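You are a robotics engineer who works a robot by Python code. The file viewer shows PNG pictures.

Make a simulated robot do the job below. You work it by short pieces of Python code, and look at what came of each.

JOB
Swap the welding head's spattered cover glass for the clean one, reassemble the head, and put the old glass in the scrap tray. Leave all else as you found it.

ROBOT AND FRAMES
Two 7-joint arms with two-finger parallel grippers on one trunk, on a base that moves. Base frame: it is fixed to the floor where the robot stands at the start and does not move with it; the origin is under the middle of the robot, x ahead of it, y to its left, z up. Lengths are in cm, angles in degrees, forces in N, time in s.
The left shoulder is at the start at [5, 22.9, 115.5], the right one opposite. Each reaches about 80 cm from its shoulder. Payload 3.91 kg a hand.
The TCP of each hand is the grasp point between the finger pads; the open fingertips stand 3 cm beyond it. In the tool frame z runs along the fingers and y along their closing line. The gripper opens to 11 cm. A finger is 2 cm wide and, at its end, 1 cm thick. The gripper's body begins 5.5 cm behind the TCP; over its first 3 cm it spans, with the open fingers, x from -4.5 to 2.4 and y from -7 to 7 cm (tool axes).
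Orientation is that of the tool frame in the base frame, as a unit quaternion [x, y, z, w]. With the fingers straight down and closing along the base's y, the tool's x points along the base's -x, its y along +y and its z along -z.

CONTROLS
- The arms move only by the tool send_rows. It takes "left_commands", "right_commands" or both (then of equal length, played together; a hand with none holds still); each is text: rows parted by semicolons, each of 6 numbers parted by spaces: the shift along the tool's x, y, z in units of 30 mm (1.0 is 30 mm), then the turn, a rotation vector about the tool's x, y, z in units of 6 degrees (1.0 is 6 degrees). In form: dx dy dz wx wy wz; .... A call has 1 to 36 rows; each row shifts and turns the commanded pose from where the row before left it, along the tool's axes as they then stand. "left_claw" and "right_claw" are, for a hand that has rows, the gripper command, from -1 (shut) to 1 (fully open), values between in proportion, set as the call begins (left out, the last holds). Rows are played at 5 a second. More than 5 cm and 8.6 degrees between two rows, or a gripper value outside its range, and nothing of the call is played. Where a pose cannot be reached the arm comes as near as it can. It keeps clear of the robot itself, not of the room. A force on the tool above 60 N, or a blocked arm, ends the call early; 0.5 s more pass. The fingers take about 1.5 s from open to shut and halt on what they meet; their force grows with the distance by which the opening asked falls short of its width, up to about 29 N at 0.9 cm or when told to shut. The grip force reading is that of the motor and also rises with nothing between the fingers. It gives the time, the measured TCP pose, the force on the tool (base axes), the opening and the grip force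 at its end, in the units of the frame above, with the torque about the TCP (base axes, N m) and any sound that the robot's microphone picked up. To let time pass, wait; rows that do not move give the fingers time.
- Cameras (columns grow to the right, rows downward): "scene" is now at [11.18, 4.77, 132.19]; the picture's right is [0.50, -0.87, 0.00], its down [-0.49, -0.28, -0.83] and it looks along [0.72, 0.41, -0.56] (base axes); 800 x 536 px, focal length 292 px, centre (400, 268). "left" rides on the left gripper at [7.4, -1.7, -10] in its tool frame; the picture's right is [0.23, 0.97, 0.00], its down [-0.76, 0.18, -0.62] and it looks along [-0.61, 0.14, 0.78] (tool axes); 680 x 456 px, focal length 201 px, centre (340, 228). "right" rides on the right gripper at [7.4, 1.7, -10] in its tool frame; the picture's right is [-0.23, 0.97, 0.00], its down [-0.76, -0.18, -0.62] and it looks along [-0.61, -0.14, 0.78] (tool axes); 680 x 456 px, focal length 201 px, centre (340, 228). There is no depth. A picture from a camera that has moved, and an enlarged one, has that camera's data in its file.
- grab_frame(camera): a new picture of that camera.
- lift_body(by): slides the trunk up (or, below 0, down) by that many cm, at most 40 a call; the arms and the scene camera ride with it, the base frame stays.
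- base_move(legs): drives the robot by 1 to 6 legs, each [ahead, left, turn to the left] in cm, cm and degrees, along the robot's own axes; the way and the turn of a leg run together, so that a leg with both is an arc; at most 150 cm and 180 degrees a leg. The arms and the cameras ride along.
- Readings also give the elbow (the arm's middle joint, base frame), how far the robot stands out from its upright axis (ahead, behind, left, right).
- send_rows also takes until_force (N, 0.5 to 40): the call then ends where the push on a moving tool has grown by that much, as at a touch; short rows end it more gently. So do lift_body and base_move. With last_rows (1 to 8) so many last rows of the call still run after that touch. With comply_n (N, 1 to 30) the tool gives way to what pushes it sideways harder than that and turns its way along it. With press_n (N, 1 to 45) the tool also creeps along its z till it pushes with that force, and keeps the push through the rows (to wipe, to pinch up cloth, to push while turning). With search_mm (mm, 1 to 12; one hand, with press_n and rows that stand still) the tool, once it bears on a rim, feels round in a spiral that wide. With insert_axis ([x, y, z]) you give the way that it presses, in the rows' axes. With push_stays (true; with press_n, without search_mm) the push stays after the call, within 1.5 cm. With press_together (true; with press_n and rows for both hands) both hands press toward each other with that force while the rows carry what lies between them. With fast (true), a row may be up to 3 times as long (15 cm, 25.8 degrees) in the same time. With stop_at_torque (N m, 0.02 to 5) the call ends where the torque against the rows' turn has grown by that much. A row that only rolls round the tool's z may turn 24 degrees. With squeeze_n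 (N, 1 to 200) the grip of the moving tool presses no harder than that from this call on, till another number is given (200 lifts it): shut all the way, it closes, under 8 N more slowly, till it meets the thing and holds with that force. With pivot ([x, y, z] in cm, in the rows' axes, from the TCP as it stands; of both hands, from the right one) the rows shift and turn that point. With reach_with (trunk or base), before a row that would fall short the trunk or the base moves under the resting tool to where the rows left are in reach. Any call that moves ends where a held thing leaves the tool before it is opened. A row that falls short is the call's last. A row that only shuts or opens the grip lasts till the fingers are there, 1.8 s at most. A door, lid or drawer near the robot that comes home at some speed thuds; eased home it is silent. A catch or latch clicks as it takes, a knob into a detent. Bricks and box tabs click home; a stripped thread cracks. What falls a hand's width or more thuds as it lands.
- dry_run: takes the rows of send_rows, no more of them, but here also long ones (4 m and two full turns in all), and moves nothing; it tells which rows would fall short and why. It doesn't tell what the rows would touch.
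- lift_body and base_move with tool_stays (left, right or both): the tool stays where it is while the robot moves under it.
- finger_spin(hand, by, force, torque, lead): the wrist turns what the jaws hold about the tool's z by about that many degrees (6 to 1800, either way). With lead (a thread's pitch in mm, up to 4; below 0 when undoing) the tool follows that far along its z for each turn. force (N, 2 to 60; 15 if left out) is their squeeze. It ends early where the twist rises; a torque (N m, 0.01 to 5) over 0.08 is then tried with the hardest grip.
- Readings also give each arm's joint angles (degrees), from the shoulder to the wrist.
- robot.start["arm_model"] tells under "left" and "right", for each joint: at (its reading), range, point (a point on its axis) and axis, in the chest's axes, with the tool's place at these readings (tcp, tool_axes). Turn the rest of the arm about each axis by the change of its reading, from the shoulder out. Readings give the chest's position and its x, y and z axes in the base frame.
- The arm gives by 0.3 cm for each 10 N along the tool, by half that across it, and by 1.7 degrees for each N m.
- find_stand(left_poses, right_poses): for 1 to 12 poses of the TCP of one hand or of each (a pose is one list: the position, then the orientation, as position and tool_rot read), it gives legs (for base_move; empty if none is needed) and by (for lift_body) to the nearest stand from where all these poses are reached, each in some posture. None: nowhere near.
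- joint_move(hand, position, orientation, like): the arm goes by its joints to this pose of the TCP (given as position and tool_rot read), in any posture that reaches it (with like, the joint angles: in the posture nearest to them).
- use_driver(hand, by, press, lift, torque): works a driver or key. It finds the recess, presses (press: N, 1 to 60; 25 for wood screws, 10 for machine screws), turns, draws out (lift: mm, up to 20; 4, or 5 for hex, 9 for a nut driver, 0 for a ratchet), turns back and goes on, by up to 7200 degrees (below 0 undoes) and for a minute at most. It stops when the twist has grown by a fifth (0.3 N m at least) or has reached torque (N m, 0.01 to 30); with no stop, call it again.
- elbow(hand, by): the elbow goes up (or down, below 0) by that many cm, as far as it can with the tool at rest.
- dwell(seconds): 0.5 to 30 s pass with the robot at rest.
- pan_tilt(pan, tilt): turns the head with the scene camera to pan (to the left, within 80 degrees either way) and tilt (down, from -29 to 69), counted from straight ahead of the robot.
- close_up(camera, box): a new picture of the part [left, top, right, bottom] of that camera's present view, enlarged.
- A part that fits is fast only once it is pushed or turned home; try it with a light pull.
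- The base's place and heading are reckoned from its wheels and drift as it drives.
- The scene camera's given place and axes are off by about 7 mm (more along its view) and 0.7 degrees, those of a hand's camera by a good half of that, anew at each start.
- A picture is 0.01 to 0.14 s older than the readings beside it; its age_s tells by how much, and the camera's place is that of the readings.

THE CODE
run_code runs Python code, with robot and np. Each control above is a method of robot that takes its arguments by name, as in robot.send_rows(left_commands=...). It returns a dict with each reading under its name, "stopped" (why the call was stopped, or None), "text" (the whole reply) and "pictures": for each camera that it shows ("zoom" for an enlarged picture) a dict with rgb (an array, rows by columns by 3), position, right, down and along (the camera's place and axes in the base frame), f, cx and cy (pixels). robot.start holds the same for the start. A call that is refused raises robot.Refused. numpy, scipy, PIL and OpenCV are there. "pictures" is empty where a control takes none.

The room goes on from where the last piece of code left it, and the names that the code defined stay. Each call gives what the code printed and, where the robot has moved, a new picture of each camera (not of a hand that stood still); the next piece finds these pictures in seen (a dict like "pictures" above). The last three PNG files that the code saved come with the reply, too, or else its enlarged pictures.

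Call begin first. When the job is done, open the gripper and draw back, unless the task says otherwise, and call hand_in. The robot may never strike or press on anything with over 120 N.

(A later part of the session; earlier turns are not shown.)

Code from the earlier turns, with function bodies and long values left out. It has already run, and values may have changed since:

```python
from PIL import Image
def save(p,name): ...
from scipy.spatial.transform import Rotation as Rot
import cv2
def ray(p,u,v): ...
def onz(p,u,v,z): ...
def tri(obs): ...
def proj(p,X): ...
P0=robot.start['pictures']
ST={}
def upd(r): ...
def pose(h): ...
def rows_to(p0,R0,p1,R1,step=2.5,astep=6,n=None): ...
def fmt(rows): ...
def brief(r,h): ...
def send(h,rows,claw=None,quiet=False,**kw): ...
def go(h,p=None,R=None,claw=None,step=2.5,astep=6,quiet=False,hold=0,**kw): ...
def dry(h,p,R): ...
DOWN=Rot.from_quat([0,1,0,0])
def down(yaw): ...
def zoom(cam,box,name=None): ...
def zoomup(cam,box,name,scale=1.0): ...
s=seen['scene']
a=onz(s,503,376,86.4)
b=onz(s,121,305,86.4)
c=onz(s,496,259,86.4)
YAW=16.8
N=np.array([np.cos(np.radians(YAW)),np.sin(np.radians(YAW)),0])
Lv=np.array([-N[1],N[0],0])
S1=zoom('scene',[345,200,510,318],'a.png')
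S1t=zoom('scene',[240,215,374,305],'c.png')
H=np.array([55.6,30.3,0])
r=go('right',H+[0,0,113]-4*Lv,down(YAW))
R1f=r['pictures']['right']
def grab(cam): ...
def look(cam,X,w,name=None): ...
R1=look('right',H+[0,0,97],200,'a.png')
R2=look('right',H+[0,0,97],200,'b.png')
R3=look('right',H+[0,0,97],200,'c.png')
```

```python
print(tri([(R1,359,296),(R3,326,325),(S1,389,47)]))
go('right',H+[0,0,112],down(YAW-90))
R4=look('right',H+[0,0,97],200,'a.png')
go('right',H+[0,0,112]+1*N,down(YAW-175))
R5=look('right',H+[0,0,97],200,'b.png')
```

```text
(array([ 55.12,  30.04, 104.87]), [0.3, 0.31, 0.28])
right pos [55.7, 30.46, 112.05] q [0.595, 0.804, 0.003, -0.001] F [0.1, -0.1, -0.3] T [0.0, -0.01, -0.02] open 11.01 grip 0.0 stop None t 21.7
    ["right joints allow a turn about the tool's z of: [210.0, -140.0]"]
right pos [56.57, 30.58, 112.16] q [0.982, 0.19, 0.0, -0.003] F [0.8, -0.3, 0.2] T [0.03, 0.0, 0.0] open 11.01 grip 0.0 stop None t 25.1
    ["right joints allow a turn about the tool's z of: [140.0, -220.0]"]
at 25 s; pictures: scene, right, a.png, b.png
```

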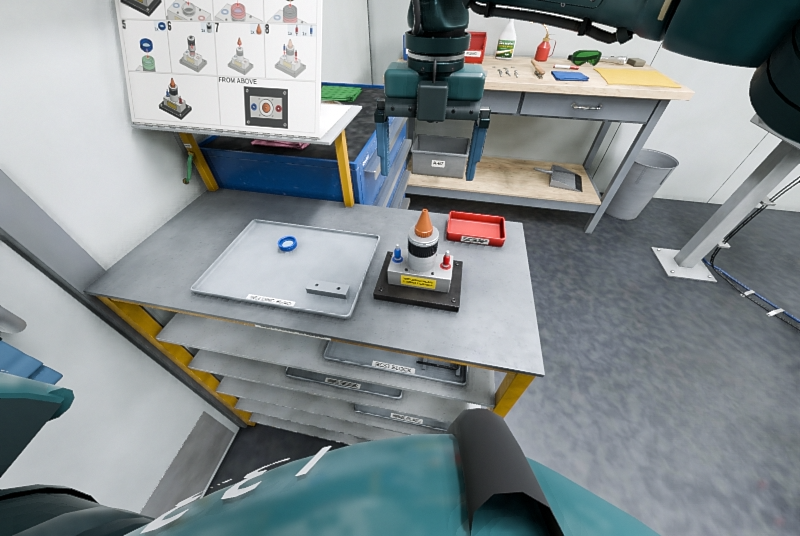

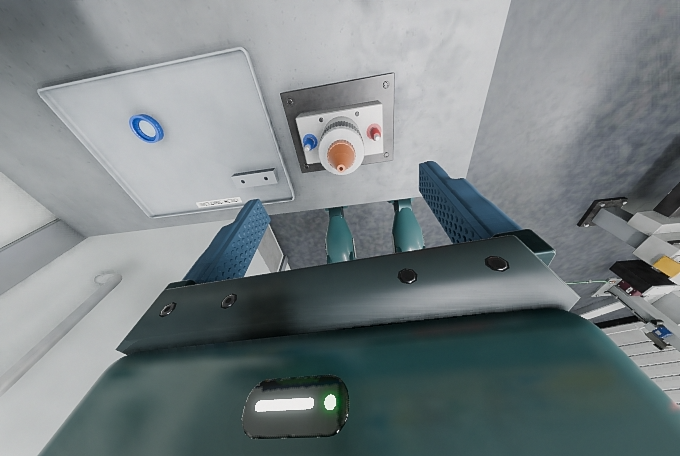

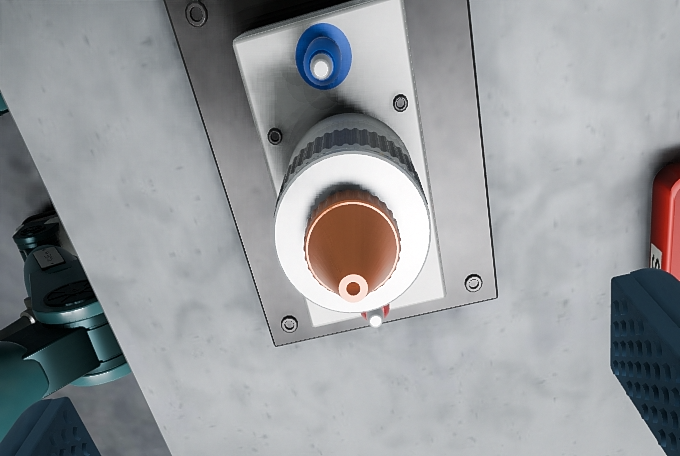

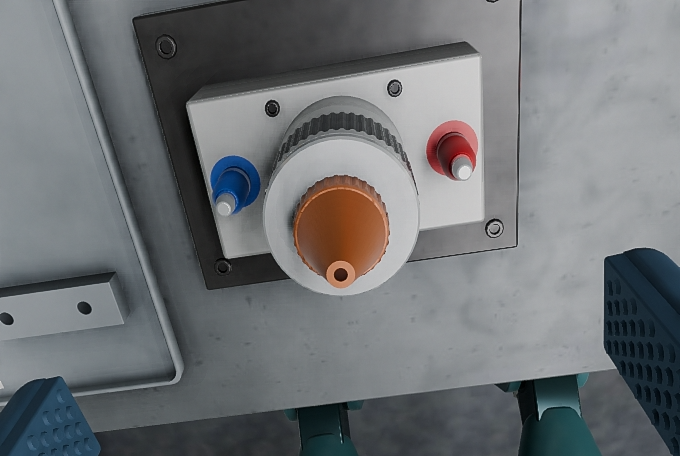

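```python
from scipy.optimize import least_squares
def corr(p,c):
    M=np.array([p['right'],p['down'],p['along']],float).T
    M2=M@Rot.from_rotvec(np.radians(c[3:6])).as_matrix()
    q=dict(p);q['position']=np.array(p['position'],float)+M@c[:3];q['right'],q['down'],q['along']=M2.T
    return q
OBS={
'tip':[('right',R1,359.5,296),('right',R3,326,325),('right',R4,353,288),('right',R5,341,274),('scene',S1,389,47)],
'red':[('right',R1,211,251),('right',R2,217,240),('right',R3,246,233),('right',R4,376,321),('right',R5,464,172),('scene',S1,491,233)],
'blue':[('right',R1,450,191),('right',R2,441,195),('right',R3,434,194),('right',R4,321,69),('right',R5,224,208),('scene',S1,264,203)],
'bFR':[('right',R1,135,102),('right',R2,124,93),('right',R3,195,90),('right',R4,289,324),('right',R5,494,228),('scene',S1,518,455)],
'bFL':[('right',R1,459,10),('right',R2,428,20),('right',R3,454,27),('right',R4,196,14),('right',R5,223,267),('scene',S1,187,404)],
'bBR':[('right',R1,193,316),('right',R2,140,268),('right',R4,473,283),('scene',S1,534,289)],
'bBL':[('right',R1,464,252),('right',R3,483,196),('right',R5,166,46)],
'sFR':[('right',R1,248,150),('right',R2,243,146),('right',R3,281,144),('scene',S1,423,333)],
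'sFL':[('right',R1,371,117),('right',R2,357,121),('right',R3,377,122),('right',R4,275,136),('scene',S1,303,316)],
'sBL':[('right',R3,400,212),('right',R4,400,102),('right',R5,272,108)],
}
CAL={}
def bundle(OBS,verbose=True):
    cams=['right','left','scene'];names=list(OBS)
    x0=np.concatenate([np.zeros(18)]+[tri([o[1:] for o in OBS[n]])[0] for n in names])
    def res(x):
        out=[]
        for i,n in enumerate(names):
            X=x[18+3*i:21+3*i]
            for cam,p,u,v in OBS[n]:
                k=cams.index(cam);out+=list((proj(corr(p,x[6*k:6*k+6]),X)-[u,v])/1.5)
        out+=list(x[:18]/np.array([.3]*3+[.3]*3+[.3]*3+[.3]*3+[.6]*3+[.6]*3))
        return np.array(out)
    s=least_squares(res,x0)
    for k,c in enumerate(cams): CAL[c]=s.x[6*k:6*k+6]
    PT={n:s.x[18+3*i:21+3*i] for i,n in enumerate(names)}
    cov=np.sqrt(np.diag(np.linalg.inv(s.jac.T@s.jac)))
    if verbose:
        print('rms px',np.sqrt(np.mean(s.fun[:-18]**2))*1.5,'max',np.abs(s.fun[:-18]).max()*1.5);print(CAL)
        for i,n in enumerate(names): print(n,PT[n],cov[18+3*i:21+3*i])
    return PT
PT=bundle(OBS)
print((PT['red']+PT['blue'])/2,(PT['bFR']+PT['bFL']+PT['bBR']+PT['bBL'])/4,np.linalg.norm(PT['red']-PT['blue']))
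```

```text
rms px 0.6786456279613529 max 1.9757566882811375
{'right': array([ 0.28,  0.49,  0.29,  0.17, -0.3 , -0.07]), 'left': array([-0.,  0.,  0., -0.,  0.,  0.]), 'scene': array([ 0.09,  0.36,  0.1 , -0.25,  0.25,  0.25])}
tip [ 56.14  30.24 103.79] [0.02 0.02 0.28]
red [57.44 25.94 95.9 ] [0.03 0.03 0.28]
blue [54.81 34.52 95.9 ] [0.03 0.03 0.28]
bFR [53.53 22.34 88.69] [0.03 0.03 0.3 ]
bFL [49.58 35.3  88.67] [0.03 0.04 0.3 ]
bBR [62.67 25.14 88.78] [0.06 0.04 0.32]
bBL [58.75 38.11 88.57] [0.04 0.06 0.33]
sFR [54.46 27.2  92.44] [0.05 0.04 0.3 ]
sFL [53.05 31.81 92.45] [0.04 0.03 0.29]
sBL [57.8  33.26 92.42] [0.04 0.04 0.31]
[56.12 30.23 95.9 ] [56.13 30.22 88.68] 8.974285962221225
at 25 s; pictures: none, as the robot has not moved
```

```python
AX=np.array([56.13,30.23,0])
def C(cam,p): return corr(p,CAL[cam])
def circle(c,r,n=120):
    t=np.linspace(0,2*np.pi,n);return np.array(c)+r*np.stack([np.cos(t),np.sin(t),0*t],1)
def overlay(cam,p,circs,name,scale=2,crop=None):
    im=cv2.resize(p['rgb'],None,fx=scale,fy=scale,interpolation=cv2.INTER_CUBIC).copy();q=C(cam,p)
    for c,r in circs:
        for X in circle(c,r,72):
            u=(proj(q,X)+0.0)*scale
            cv2.circle(im,(int(u[0]),int(u[1])),1,(0,255,0),-1)
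    if crop: im=im[int(crop[1]*scale):int(crop[3]*scale),int(crop[0]*scale):int(crop[2]*scale)]
    Image.fromarray(im).save(name)
def fitcirc(obs,x0,fix=None):
    # obs: (cam,pic,u,v); x=[cx,cy,z,r]
    free=[i for i in range(4) if not(fix and i in fix)]
    def res(y):
        x=np.array(x0,float);x[free]=y
        return [np.linalg.norm(onz(C(cam,p),u,v,x[2])[:2]-x[:2])-x[3] for cam,p,u,v in obs]
    s=least_squares(res,np.array(x0,float)[free]);x=np.array(x0,float);x[free]=s.x
    return x,np.abs(s.fun).max()
print('barrel top',fitcirc([('right',R4,275,232),('right',R4,430,232),('right',R4,352,152),('right',R4,352,312),('right',R5,264,215),('right',R5,419,215),('right',R5,341,295),('right',R3,273,252),('right',R3,394,252),('scene',S1,311,157),('scene',S1,452,157),('scene',S1,380,196)],[56.13,30.23,99.5,2.5],fix=[0,1]))
q=C('scene',S1)
for name,uv in dict(knurltop=(378,210),knurlbot=(376,263),bottom=(373,324)).items():
    o,d=ray(q,*uv)
    # hit on cylinder r=2.5
    a=d[:2]@d[:2];b=2*(o[:2]-AX[:2])@d[:2];cc=(o[:2]-AX[:2])@(o[:2]-AX[:2])-2.5**2
    t=(-b-np.sqrt(b*b-4*a*cc))/2/a;print(name,o+t*d)
overlay('scene',S1,[(AX+[0,0,99.5],2.5),(AX+[0,0,92.2],2.5),(AX+[0,0,100.6],1.45)],'a.png',2,[200,20,560,380])
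```

```text
barrel top (array([56.13, 30.23, 99.2 ,  2.58]), np.float64(0.07217532863694842))
knurltop [53.84 29.23 98.46]
knurlbot [53.87 29.17 95.82]
bottom [53.89 29.12 92.52]
at 25 s; pictures: a.png
```

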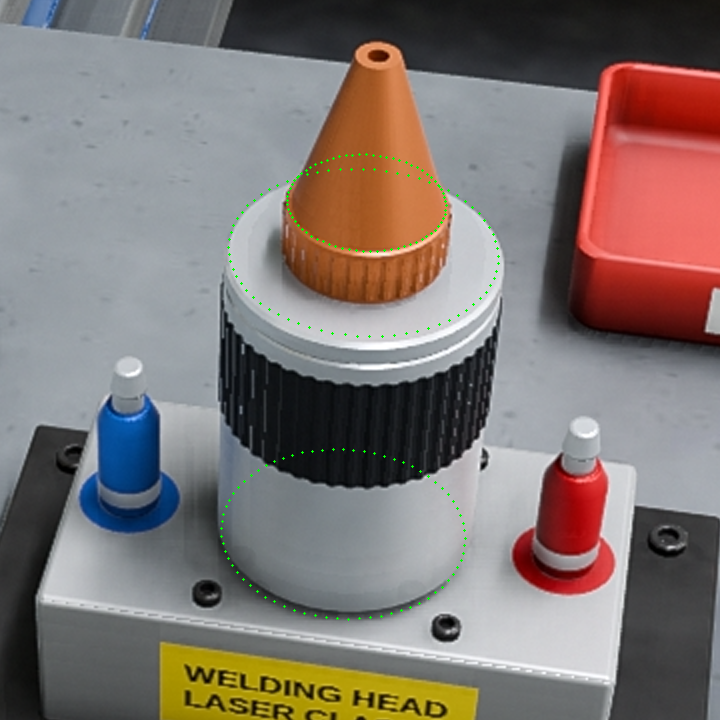

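```python
def tilt(axis,deg): return Rot.from_rotvec(np.array(axis)*np.radians(deg))
go('right',H+[0,0,113],down(YAW),astep=8)
Rt=tilt(Lv,-35)*down(YAW)   # fingers lean forward
print(Rt.apply([0,0,1]))
p=AX+[0,0,104]-9*N
dry('right',p,Rt)
Rt2=tilt(N,35)*down(YAW); print(Rt2.apply([0,0,1]))
p2=AX+[0,0,108]-9*Lv
dry('right',p2,Rt2)
go('right',p2,Rt2)
R6=look('right',AX+[0,0,96],220,'a.png')
```

```text
right pos [55.66, 30.38, 112.82] q [-0.146, 0.989, 0.0, 0.0] F [0.8, -0.1, 0.3] T [-0.02, 0.0, -0.01] open 11.01 grip 0.0 stop None t 29.8
    ["right joints allow a turn about the tool's z of: [300.0, -50.0]"]
[ 0.55  0.17 -0.82]
every row is in reach
[-0.17  0.55 -0.82]
every row is in reach
right pos [58.78, 21.46, 108.03] q [-0.138, 0.944, 0.297, -0.045] F [0.6, 0.1, 0.6] T [0.01, 0.0, -0.01] open 11.01 grip 0.0 stop None t 31.5
    ["right joints allow a turn about the tool's z of: [340.0, -50.0]"]
at 32 s; pictures: scene, right, a.png
```

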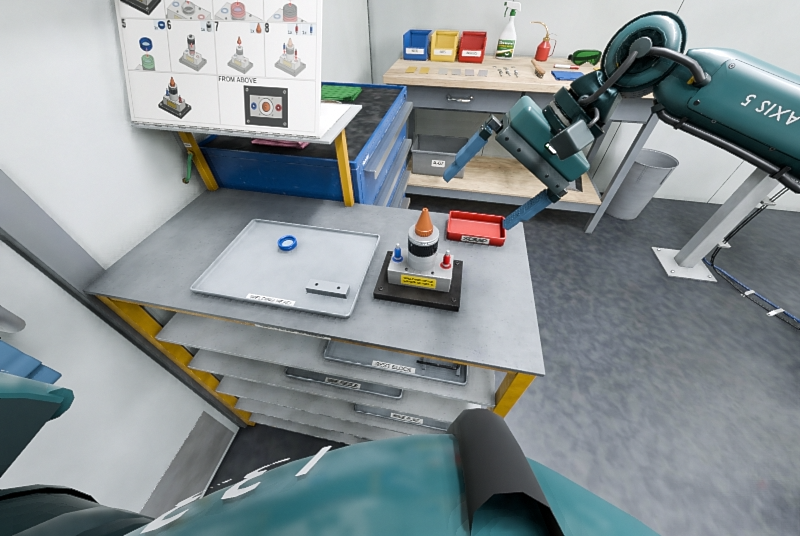

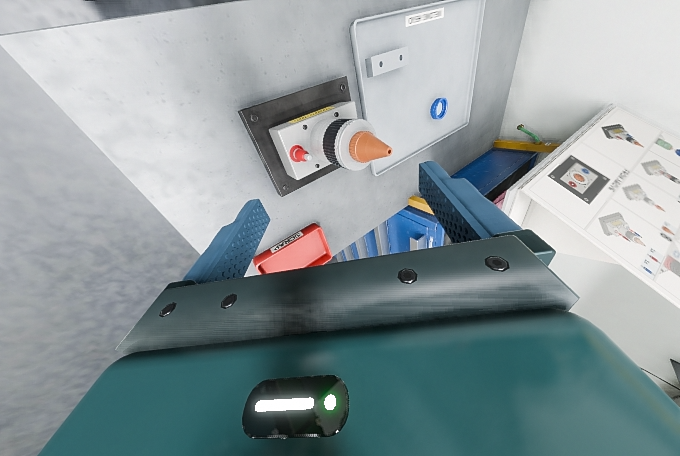

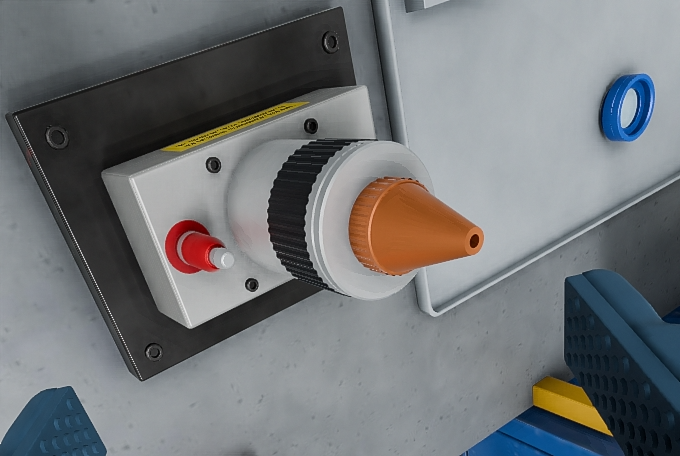

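```python
for n,uv in dict(tip=(474.5,240.5),red=(227,260),bFR=(56,137),bFL=(331,42),bBR=(153,352),sFR=(213,165),sFL=(311,126)).items(): OBS[n].append(('right',R6,*uv))
OBS['sBR']=[('right',R5,394,88),('right',R6,251,285)]
PT=bundle(OBS)
RPARK=AX+[0,0,113]-26*Lv-6*N
go('right',RPARK,down(YAW))
dry('left',[28,52,113],down(YAW))
go('left',[28,52,113],down(YAW))
go('left',AX+[0,0,113]+4*Lv,down(YAW))
L1=look('left',AX+[0,0,96],200,'a.png')
```

```text
rms px 0.8061352843919658 max 2.583646197239034
{'right': array([ 0.29,  0.19,  0.88,  0.43, -0.29, -0.15]), 'left': array([-0., -0., -0., -0., -0., -0.]), 'scene': array([ 0.1 ,  0.51,  0.43, -0.62,  0.23,  0.34])}
tip [ 56.12  30.22 103.18] [0.02 0.02 0.06]
red [57.42 25.93 95.2 ] [0.03 0.02 0.07]
blue [54.8  34.51 95.23] [0.03 0.03 0.07]
bFR [53.51 22.32 87.93] [0.03 0.03 0.09]
bFL [49.54 35.3  87.95] [0.03 0.04 0.09]
bBR [62.67 25.12 87.97] [0.06 0.04 0.12]
bBL [58.74 38.14 87.81] [0.04 0.06 0.17]
sFR [54.44 27.19 91.75] [0.04 0.04 0.09]
sFL [53.03 31.8  91.75] [0.03 0.03 0.08]
sBL [57.79 33.26 91.73] [0.04 0.04 0.14]
sBR [59.18 28.67 91.63] [0.04 0.05 0.14]
right pos [57.78, 3.54, 113.29] q [-0.146, 0.989, 0.001, -0.001] F [0.0, -0.2, -0.6] T [-0.01, 0.04, 0.03] open 11.01 grip 0.1 stop None t 33.6
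    ["right joints allow a turn about the tool's z of: [310.0, -50.0]"]
every row is in reach
left pos [27.94, 52.09, 112.98] q [-0.149, 0.989, -0.001, 0.0] F [-0.9, 0.0, 0.5] T [-0.02, 0.02, -0.02] open 11.02 grip 0.1 stop None t 36.0
    ["left joints allow a turn about the tool's z of: [210.0, -150.0]"]
left pos [50.04, 37.13, 113.06] q [-0.143, 0.99, 0.002, -0.001] F [0.5, 0.5, 0.2] T [0.02, -0.01, -0.02] open 11.02 grip 0.0 stop None t 39.5
    ['left hand out of reach, approached as far as the arm can: row 11 (row 11: joint 1, 2 at its end (1 is at the shoulder); short by 0.8 cm and 0.0 degrees)', "left joints allow a turn about the tool's z of: [230.0, -110.0]"]
at 39 s; pictures: scene, right, left, a.png
```

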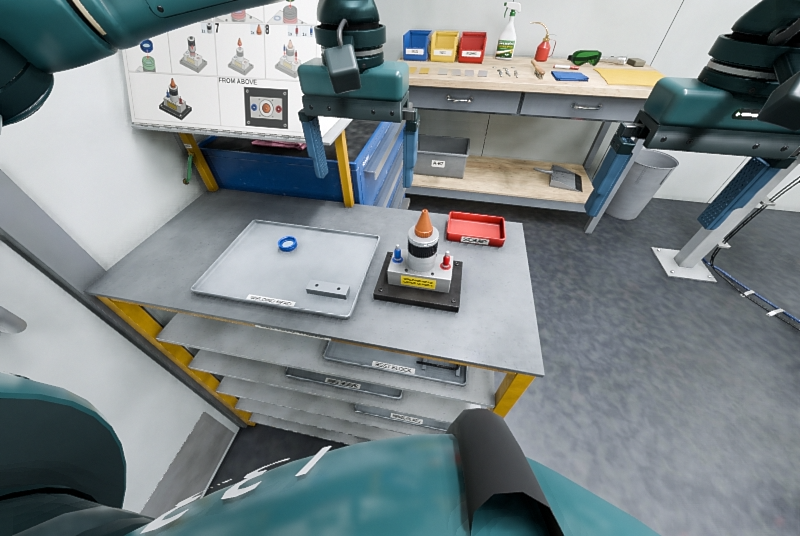

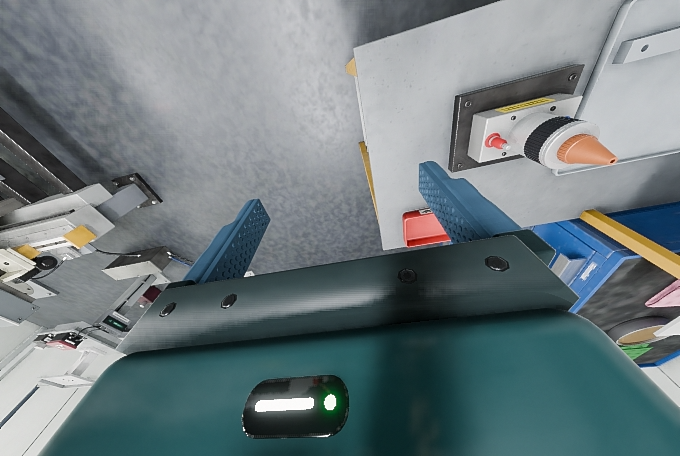

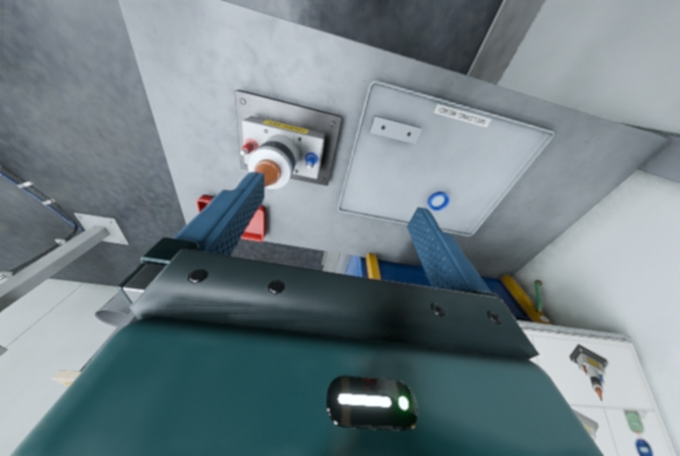

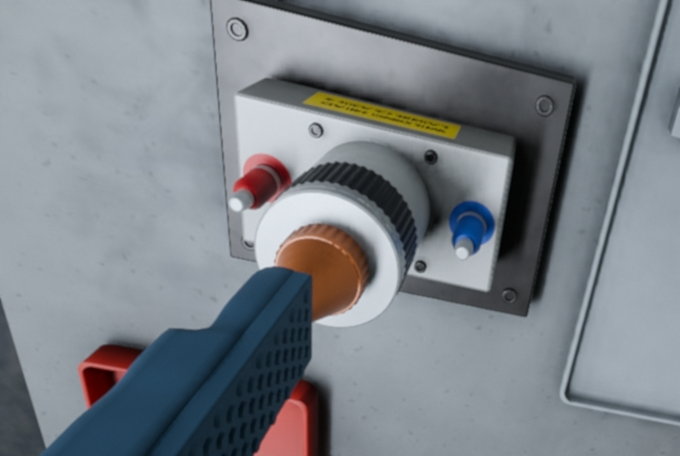

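```python
print(ST['left_joint angles'],ST['left_elbow'],ST['right_joint angles'],ST['right_elbow'],ST['chest position'])
AM=robot.start['arm_model']
def fk(h,q,full=False):
    m=AM[h];Rr=Rot.identity();t=np.zeros(3);pts=[]
    for i in range(7):
        a=np.array(m['axis'][i]);p=np.array(m['point'][i]);Ri=Rot.from_rotvec(a/np.linalg.norm(a)*np.radians(q[i]-m['at'][i]))
        pts.append(Rr.apply(p)+t)
        t=t+Rr.apply(p-Ri.apply(p));Rr=Rr*Ri
    Cm=Rot.from_matrix(np.array(ST['chest axes']).T);c=np.array(ST['chest position'])
    P=Cm.apply(Rr.apply(m['tcp'])+t)+c;Q=Cm*Rr*Rot.from_matrix(np.array(m['tool_axes']).T)
    return (P,Q,[Cm.apply(x)+c for x in pts]) if full else (P,Q)
print(fk('left',ST['left_joint angles'])[0],ST['left_position'],fk('left',ST['left_joint angles'])[1].as_quat())
def ik(h,P,Q,q0):
    rg=np.array(AM[h]['range'])
    def res(q):
        p,R=fk(h,q);return np.concatenate([p-P,np.degrees((R*Q.inv()).as_rotvec())*.3,0.002*(q-q0)])
    s=least_squares(res,np.clip(q0,rg[:,0]+3,rg[:,1]-3),bounds=(rg[:,0]+2,rg[:,1]-2));return s.x,np.abs(s.fun[:6]).max()
for q0 in ([90,30,-70,80,-80,100,-90],[90,30,70,80,80,100,90],[90,30,-70,80,100,-100,90],[60,40,-50,70,110,-90,60]):
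    q,e=ik('left',AX+[0,0,110],down(YAW),np.array(q0,float));print(q,e,fk('left',q,1)[2][3])
```

```text
[-66.2, 146.7, 86.8, 91.0, 110.2, -99.6, 58.5] [26.94, 55.63, 126.31] [111.1, 44.9, -87.8, 98.9, -72.0, 104.3, -123.4] [47.65, -23.64, 124.23] [9.52, 10.06, 115.65]
[ 50.04  37.   113.06] [50.04, 37.13, 113.06] [-0.14  0.99  0.   -0.  ]
[  97.38   16.68  -76.08   76.53  -86.66  107.2  -118.83] 0.0003845710164581473 [ 34.28  48.84 120.02]
[117.37 -21.   145.    34.48  48.93 107.27 170.  ] 4.6590687073837 [ 36.25  31.58 127.69]
[  97.37   16.69  -76.08   76.58   93.35 -107.19   61.21] 0.000384079257460916 [ 34.28  48.85 120.02]
[  92.76   15.28  -68.75   76.58   87.42 -112.     61.24] 0.0005723635644944406 [ 34.85  48.32 117.84]
at 39 s; pictures: none, as the robot has not moved
```

```python
go('left',[34,42,114],down(YAW))
qa=np.array(ST['left_joint angles']);print(qa)
for q0 in ([100,50,-76,110,100,-107,61],):
    qb,e=ik('left',np.array([40,42,112.]),down(YAW),np.array(q0,float));print(qb,e)
    for t in np.linspace(0,1,9):
        P,Q,pts=fk('left',qa+(qb-qa)*t,1);print(P,Q.apply([0,0,1]),pts[3])
```

```text
left pos [33.91, 41.8, 113.8] q [-0.147, 0.989, 0.0, 0.004] F [-0.2, -0.7, -0.5] T [0.0, 0.0, 0.02] open 11.02 grip 0.2 stop None t 41.3
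    ["left joints allow a turn about the tool's z of: [240.0, -130.0]"]
[-42.5 120.3  72.5 123.4 122.2 -97.4  62.3]
[ 101.79   52.42  -74.23  113.18  107.35 -109.8    64.77] 8.412125616530375e-05
[ 33.8   41.74 113.94] [ 0.01  0.   -1.  ] [ 11.68  61.61 127.9 ]
[ 31.98  47.85 114.85] [ 0.05  0.   -1.  ] [  5.57  62.24 126.93]
[ 29.99  52.04 114.33] [ 0.09 -0.06 -0.99] [  1.33  62.75 123.61]
[ 29.2   53.94 112.59] [ 0.13 -0.16 -0.98] [ -0.21  63.27 119.1 ]
[ 30.26  53.57 110.61] [ 0.15 -0.27 -0.95] [  1.21  63.8  114.81]
[ 32.78  51.31 109.41] [ 0.13 -0.34 -0.93] [  5.1   64.18 112.14]
[ 35.74  47.91 109.4 ] [ 0.07 -0.33 -0.94] [ 10.42  64.13 112.05]
[ 38.26  44.41 110.37] [ 0.02 -0.22 -0.98] [ 15.78  63.35 114.88]
[ 40.  42. 112.] [ 0.  0. -1.] [ 19.82  61.55 120.27]
at 41 s; pictures: scene, left
```

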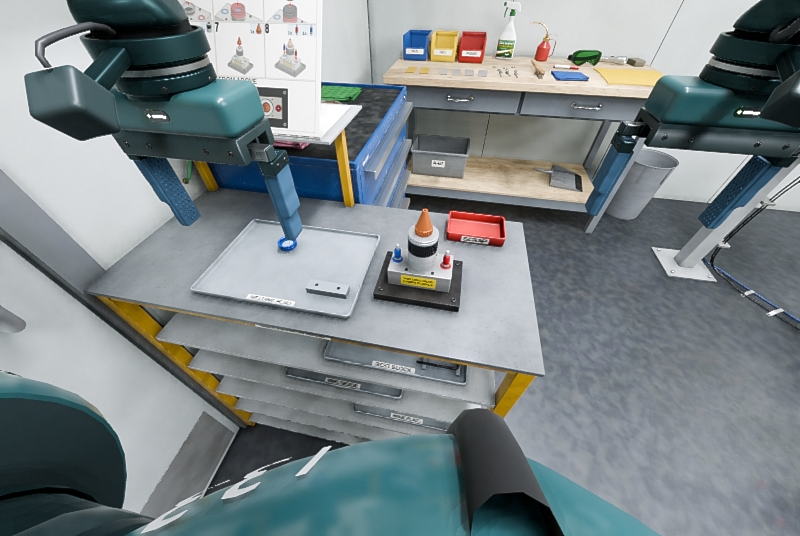

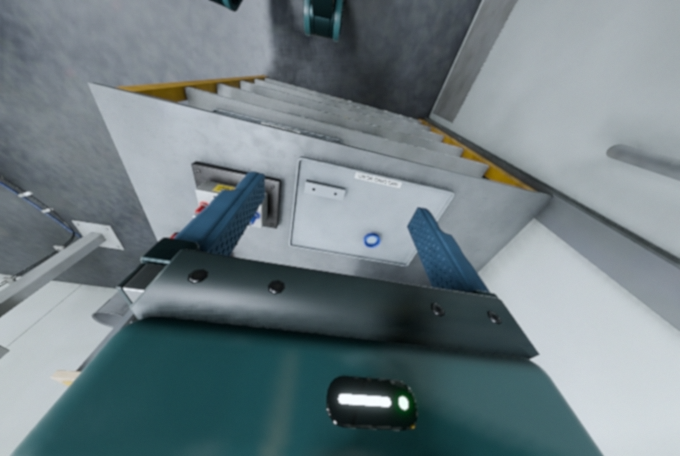

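```python
r=upd(robot.joint_move(hand='left',position=[40,42,112],orientation=list(down(YAW).as_quat()),like=[float(x) for x in qb]));brief(r,'left');print(ST['left_joint angles'])
go('left',AX+[0,0,110]+1*Lv,down(YAW));print(ST['left_joint angles'])
L2=look('left',AX+[0,0,96],220,'a.png')
go('left',AX+[0,0,110]+1*Lv,down(YAW+80),astep=8)
L3=look('left',AX+[0,0,96],220,'b.png')
go('left',AX+[0,0,110]+1*Lv,down(YAW-80),astep=8)
L4=look('left',AX+[0,0,96],220,'c.png')
```

```text
left pos [39.98, 42.08, 112.04] q [-0.146, 0.989, -0.002, -0.001] F [-0.1, 0.4, -0.6] T [-0.01, -0.03, 0.02] open 11.02 grip 0.1 stop None t 46.5
[102.4, 52.4, -74.5, 113.2, 108.0, -109.8, 64.9]
left pos [55.91, 31.03, 109.87] q [-0.145, 0.989, 0.0, 0.001] F [0.0, 0.1, 0.3] T [0.01, -0.01, -0.04] open 11.02 grip 0.1 stop None t 48.5
    ["left joints allow a turn about the tool's z of: [230.0, -110.0]"]
[104.7, 19.0, -87.6, 77.6, 102.1, -99.9, 59.8]
left pos [55.86, 31.23, 109.91] q [0.75, -0.662, -0.003, 0.0] F [-0.7, 0.4, -0.6] T [0.01, -0.01, -0.04] open 11.02 grip 0.1 stop None t 51.1
    ["left joints allow a turn about the tool's z of: [310.0, -30.0]"]
left pos [55.85, 31.21, 109.91] q [0.524, 0.852, 0.0, 0.001] F [0.1, 0.4, 0.4] T [-0.01, -0.03, -0.01] open 11.02 grip 0.0 stop None t 55.7
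    ["left joints allow a turn about the tool's z of: [150.0, -190.0]"]
at 56 s; pictures: scene, left, a.png, b.png, c.png
```

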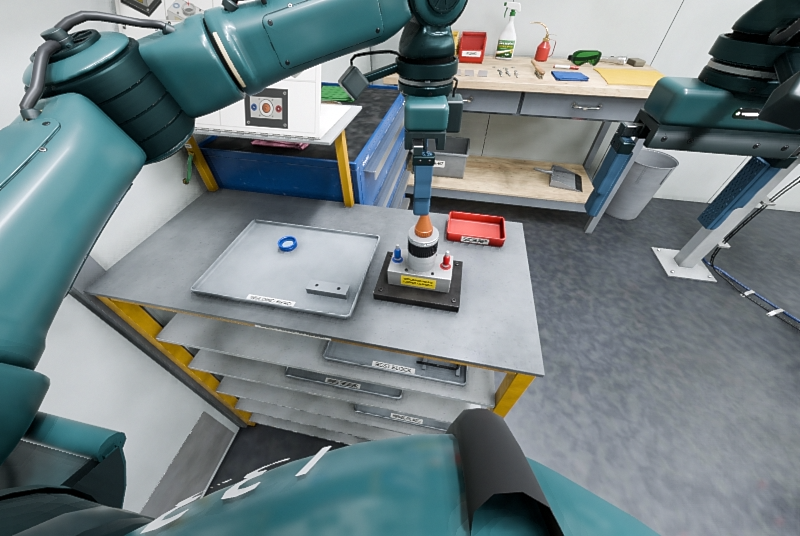

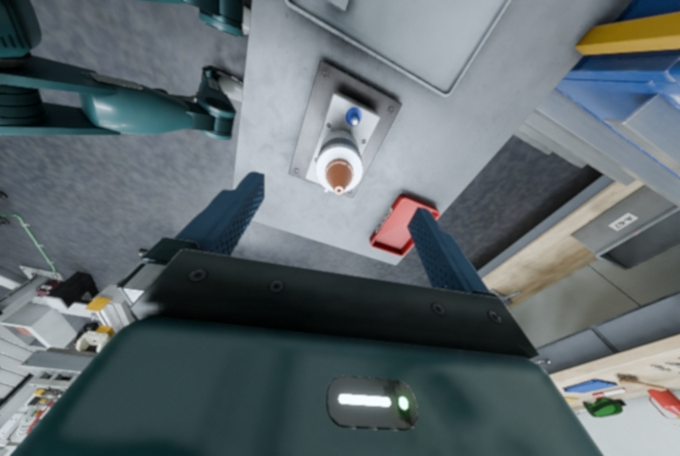

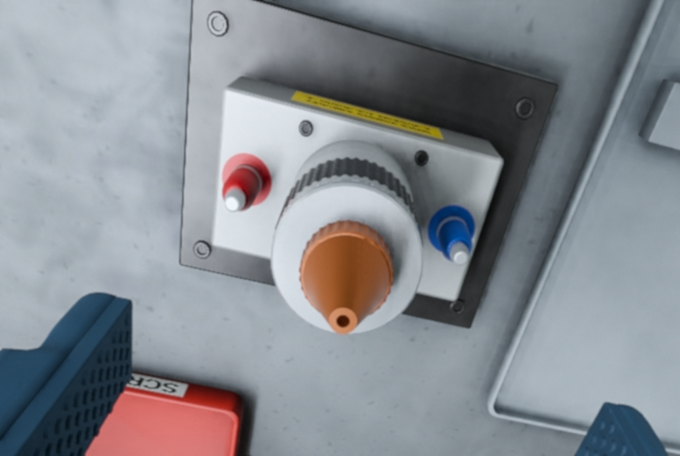

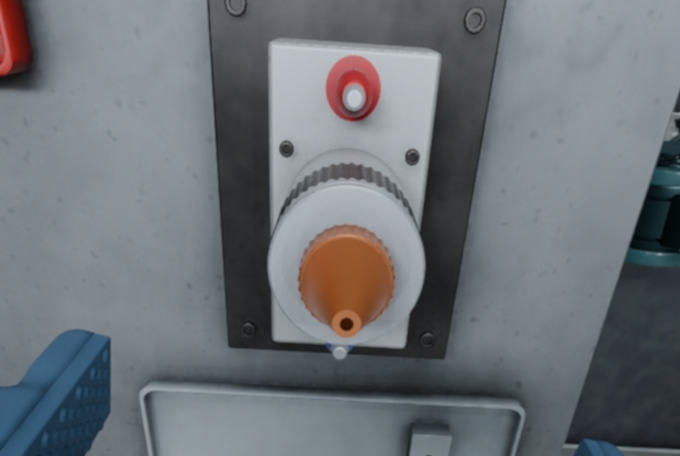

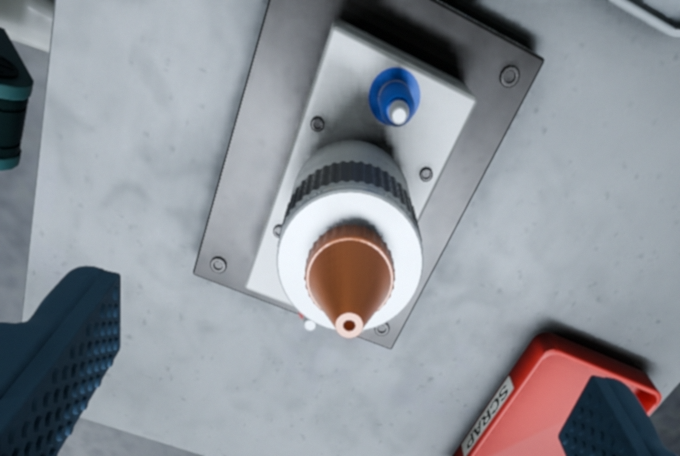

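```python
for p,dd in ((L1,dict(red=(236,204),blue=(462,253),bFR=(237,29),bFL=(544,105),bBL=(509,296),sFR=(316,130),sFL=(431,157),sBL=(420,266))),
 (L2,dict(tip=(343,321),red=(232.5,204),blue=(460,257),bFR=(217,23),bFL=(525,108),bBR=(202,249),sFR=(306,128),sFL=(421.5,158))),
 (L3,dict(tip=(346.5,324),red=(354,99),blue=(339,353),bFR=(475,20),bFL=(427,340),bBL=(249,330),sFR=(412,157),sBR=(286.5,148))),
 (L4,dict(tip=(349,325),blue=(398,116),red=(310,325),bFR=(218,264.5),bBL=(510,76),sFL=(317.5,124),sBL=(426,174)))):
    for n,uv in dd.items(): OBS[n].append(('left',p,*uv))
PT=bundle(OBS)
s0=C('scene',s);s1=C('scene',seen['scene'])
print('board BR',tri([(s0,324,186),(s1,319,138)]),'board BL',tri([(s0,180,175),(s1,132,124)]),'shelf FR',tri([(s0,333,191),(s1,330,145)]))
print('ring',tri([(C('scene',S1t),279,156),(C('right',R6),635,106)]))
```

```text
rms px 1.5145766417370092 max 4.093622277166446
{'right': array([ 0.26,  0.17,  0.87,  0.44, -0.18, -0.22]), 'left': array([-0.29, -0.38,  0.04,  0.34,  0.28, -0.38]), 'scene': array([ 0.08,  0.54,  0.43, -0.66,  0.19,  0.26])}
tip [ 56.11  30.28 103.11] [0.02 0.02 0.05]
red [57.43 25.98 95.11] [0.02 0.02 0.06]
blue [54.77 34.57 95.14] [0.02 0.02 0.07]
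bFR [53.51 22.35 87.84] [0.02 0.03 0.08]
bFL [49.48 35.33 87.9 ] [0.03 0.03 0.08]
bBR [62.66 25.17 87.88] [0.05 0.03 0.11]
bBL [58.72 38.26 87.77] [0.04 0.04 0.13]
sFR [54.4  27.24 91.68] [0.03 0.03 0.08]
sFL [53.   31.84 91.65] [0.02 0.02 0.07]
sBL [57.81 33.31 91.58] [0.03 0.03 0.12]
sBR [59.2  28.77 91.59] [0.03 0.04 0.14]
board BR (array([ 65.14,  58.17, 106.12]), [0.18, 0.18]) board BL (array([ 46.34,  86.1 , 109.85]), [0.04, 0.04]) shelf FR (array([ 65.74,  56.01, 104.96]), [0.27, 0.27])
ring (array([51.3 , 60.59, 87.83]), [0.15, 0.15])
at 56 s; pictures: none, as the robot has not moved
```

```python
names={id(v):k for k,v in dict(R1=R1,R2=R2,R3=R3,R4=R4,R5=R5,R6=R6,S1=S1,L1=L1,L2=L2,L3=L3,L4=L4).items()}
E={}
for n,os_ in OBS.items():
    for cam,p,u,v in os_:
        o,d=ray(C(cam,p),u,v);X=PT[n];e=(o+d*((X-o)@d))-X
        E.setdefault(names[id(p)],[]).append(e)
for k,v in E.items(): print(k,np.mean(v,0),np.std(v,0))
G=np.array([51.3,60.6,87.8])
go('left',AX+[0,0,110]+10*Lv-4*N,down(YAW),astep=8)
go('left',G*[1,1,0]+[0,0,100]-7*N-6*Lv,down(YAW))
LG1f=grab('left');LG1=look('left',G,130,'a.png')
```

```text
R1 [ 0.04 -0.07 -0.  ] [0.02 0.03 0.02]
R3 [-0.   -0.01  0.  ] [0.02 0.02 0.01]
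R4 [ 0.01 -0.02  0.  ] [0.02 0.02 0.01]
R5 [ 0.03 -0.06 -0.01] [0.03 0.02 0.01]
S1 [-0.  0.  0.] [0.01 0.01 0.01]
R6 [-0.06 -0.03 -0.02] [0.02 0.01 0.01]
L2 [-0.06  0.   -0.02] [0.02 0.03 0.02]
L3 [0.02 0.14 0.03] [0.05 0.03 0.03]
L4 [ 0.07  0.09 -0.  ] [0.02 0.03 0.01]
R2 [-0.01  0.05  0.02] [0.01 0.02 0.02]
L1 [-0.01 -0.05 -0.  ] [0.02 0.01 0.01]
left pos [49.36, 38.66, 110.07] q [-0.146, 0.989, -0.001, 0.002] F [-0.2, 0.5, 0.3] T [0.0, 0.01, 0.02] open 11.02 grip 0.1 stop None t 58.1
    ["left joints allow a turn about the tool's z of: [230.0, -110.0]"]
left pos [46.23, 52.89, 100.13] q [-0.143, 0.99, 0.001, 0.0] F [-1.0, 0.0, -0.8] T [0.0, -0.02, -0.02] open 11.02 grip 0.1 stop None t 60.1
    ["left joints allow a turn about the tool's z of: [210.0, -130.0]"]
at 60 s; pictures: scene, left, a.png
```

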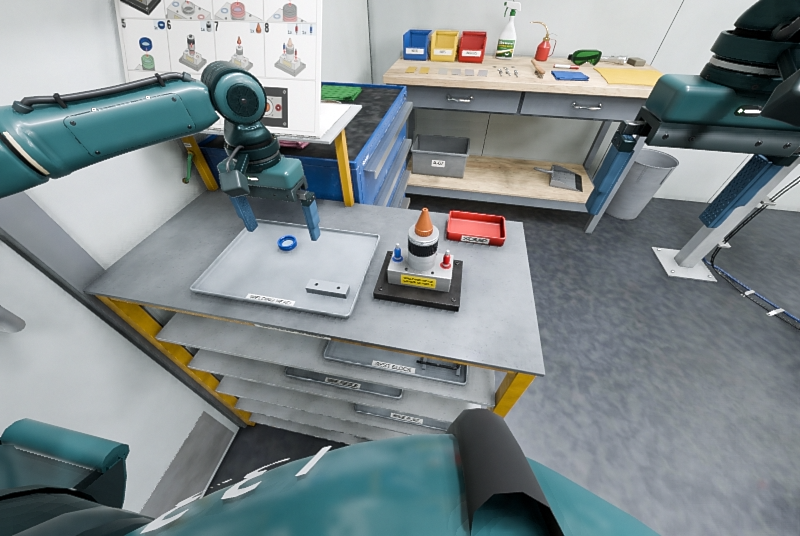

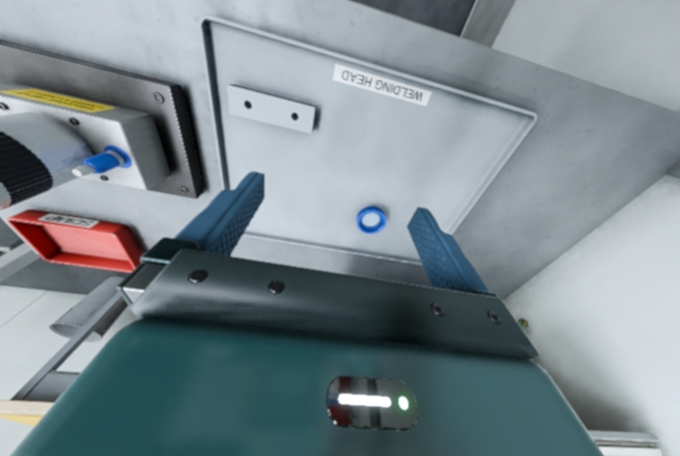

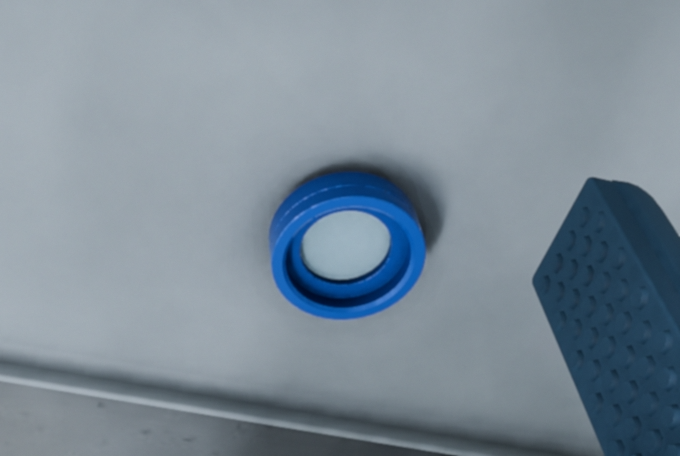

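```python
l0=C('left',P0['left'])
X,e=tri([(s0,179,178),(s1,131,127),(l0,586,308)]);print(X,e,X@N,G@N)
x,e=fitcirc([('left',LG1,272,258),('left',LG1,426,257),('left',LG1,347,319.5),('left',LG1,350,196),('scene',S1t,224.5,166),('scene',S1t,335,147),('scene',S1t,286,124),('right',R6,656,97),('right',R6,644,74.5),('right',R6,612,117)],[51.3,60.6,87.8,1.8]);print(x,e)
G=x[:3].copy();RG=x[3]
overlay('scene',S1t,[(G,RG),(G-[0,0,1.0],RG),(G-[0,0,1.5],1.4)],'a.png',4,[200,100,380,240])
print('plate corner', onz(C('scene',S1),541,510,86.2),onz(C('scene',S1),545,484,87.6), 'table z', tri([(C('scene',S1),541,510),(C('right',R6),7,114)]))
zoomup('scene',[268,230,308,257],'b.png')
```

```text
[ 49.99  96.59 106.48] [0.33, 0.24, 0.15] 75.77866057660714 66.62581711823003
[51.59 60.97 87.47  2.13] 0.30231864457438595
plate corner [52.66 20.82 86.2 ] [52.87 20.94 87.6 ] table z (array([52.67, 20.89, 86.21]), [0.07, 0.07])
at 60 s; pictures: a.png, b.png
```

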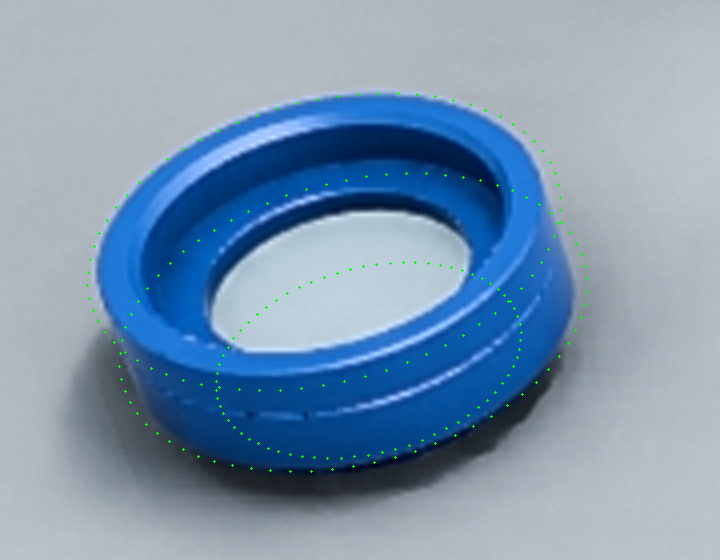

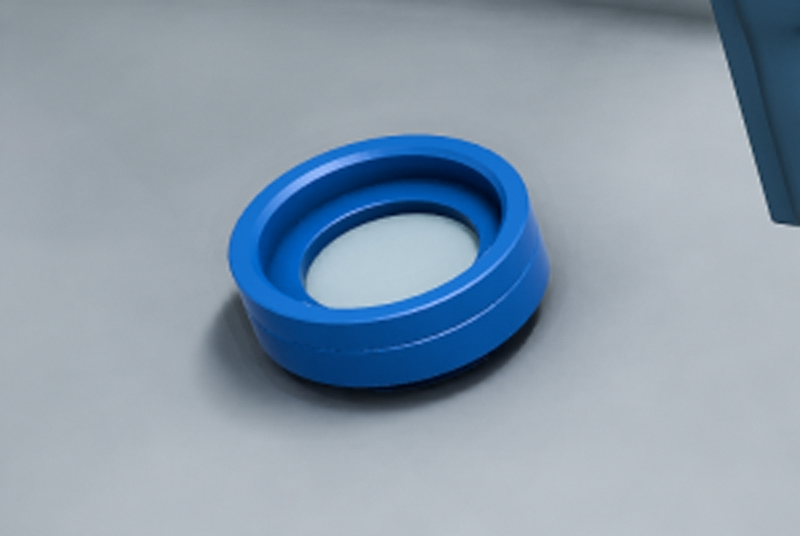

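```python
LPARK=np.array([40,54,106.])
go('left',LPARK,down(YAW))
AXR=np.array([56.12,30.23,0])
def clawv(w): return float(np.clip(w/11*2-1,-1,1))
go('right',AXR+[0,0,112],down(YAW))
def roll(h,deg,dz=0,per=12,**kw):
    n=max(1,int(np.ceil(abs(deg)/per)));return send(h,[[0,0,dz/n/3,0,0,deg/n/6]]*n,**kw)
roll('right',270,per=15,claw=clawv(7.4))
def settle(h,p,R,n=2,tol=0.04):
    for i in range(n):
        p0,R0=pose(h)
        if np.linalg.norm(p0-p)<tol and (R0.inv()*R).magnitude()<0.004: break
        go(h,p,R,quiet=True,hold=1)
    print('settled',pose(h)[0],np.degrees((pose(h)[1]*R.inv()).as_rotvec()))
go('right',AXR+[0,0,107.5],down(YAW-270),step=1.5)
settle('right',AXR+[0,0,107.5],down(YAW-270))
Rq=look('right',AX+[0,0,99],220)
overlay('right',Rq,[(AXR+[0,0,103.13],0.36),(AXR+[0,0,98.55],2.58)],'a.png',1.5)
```

```text
left pos [40.05, 53.94, 106.04] q [-0.147, 0.989, 0.001, -0.002] F [0.0, -0.1, 0.2] T [-0.02, 0.06, -0.01] open 11.02 grip 0.1 stop None t 61.4
    ["left joints allow a turn about the tool's z of: [210.0, -130.0]"]
right pos [55.89, 30.34, 111.94] q [-0.147, 0.989, -0.003, -0.001] F [-0.3, -0.8, 1.0] T [0.02, 0.03, 0.0] open 11.01 grip 0.1 stop None t 64.0
    ["right joints allow a turn about the tool's z of: [300.0, -50.0]"]
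right pos [55.94, 30.18, 111.99] q [0.802, -0.597, 0.001, 0.002] F [-0.3, 0.5, 0.0] T [-0.01, 0.0, 0.01] open 7.4 grip 0.1 stop None t 68.6
    ["right joints allow a turn about the tool's z of: [30.0, -320.0]"]
right pos [56.2, 30.25, 107.5] q [0.802, -0.597, 0.003, -0.001] F [0.3, 0.1, 0.4] T [-0.03, 0.0, -0.02] open 7.4 grip 0.1 stop None t 69.6
    ["right joints allow a turn about the tool's z of: [30.0, -320.0]"]
settled [ 56.14  30.4  107.67] [ 0.2   0.28 -0.22]
at 71 s; pictures: scene, right, left, a.png
```

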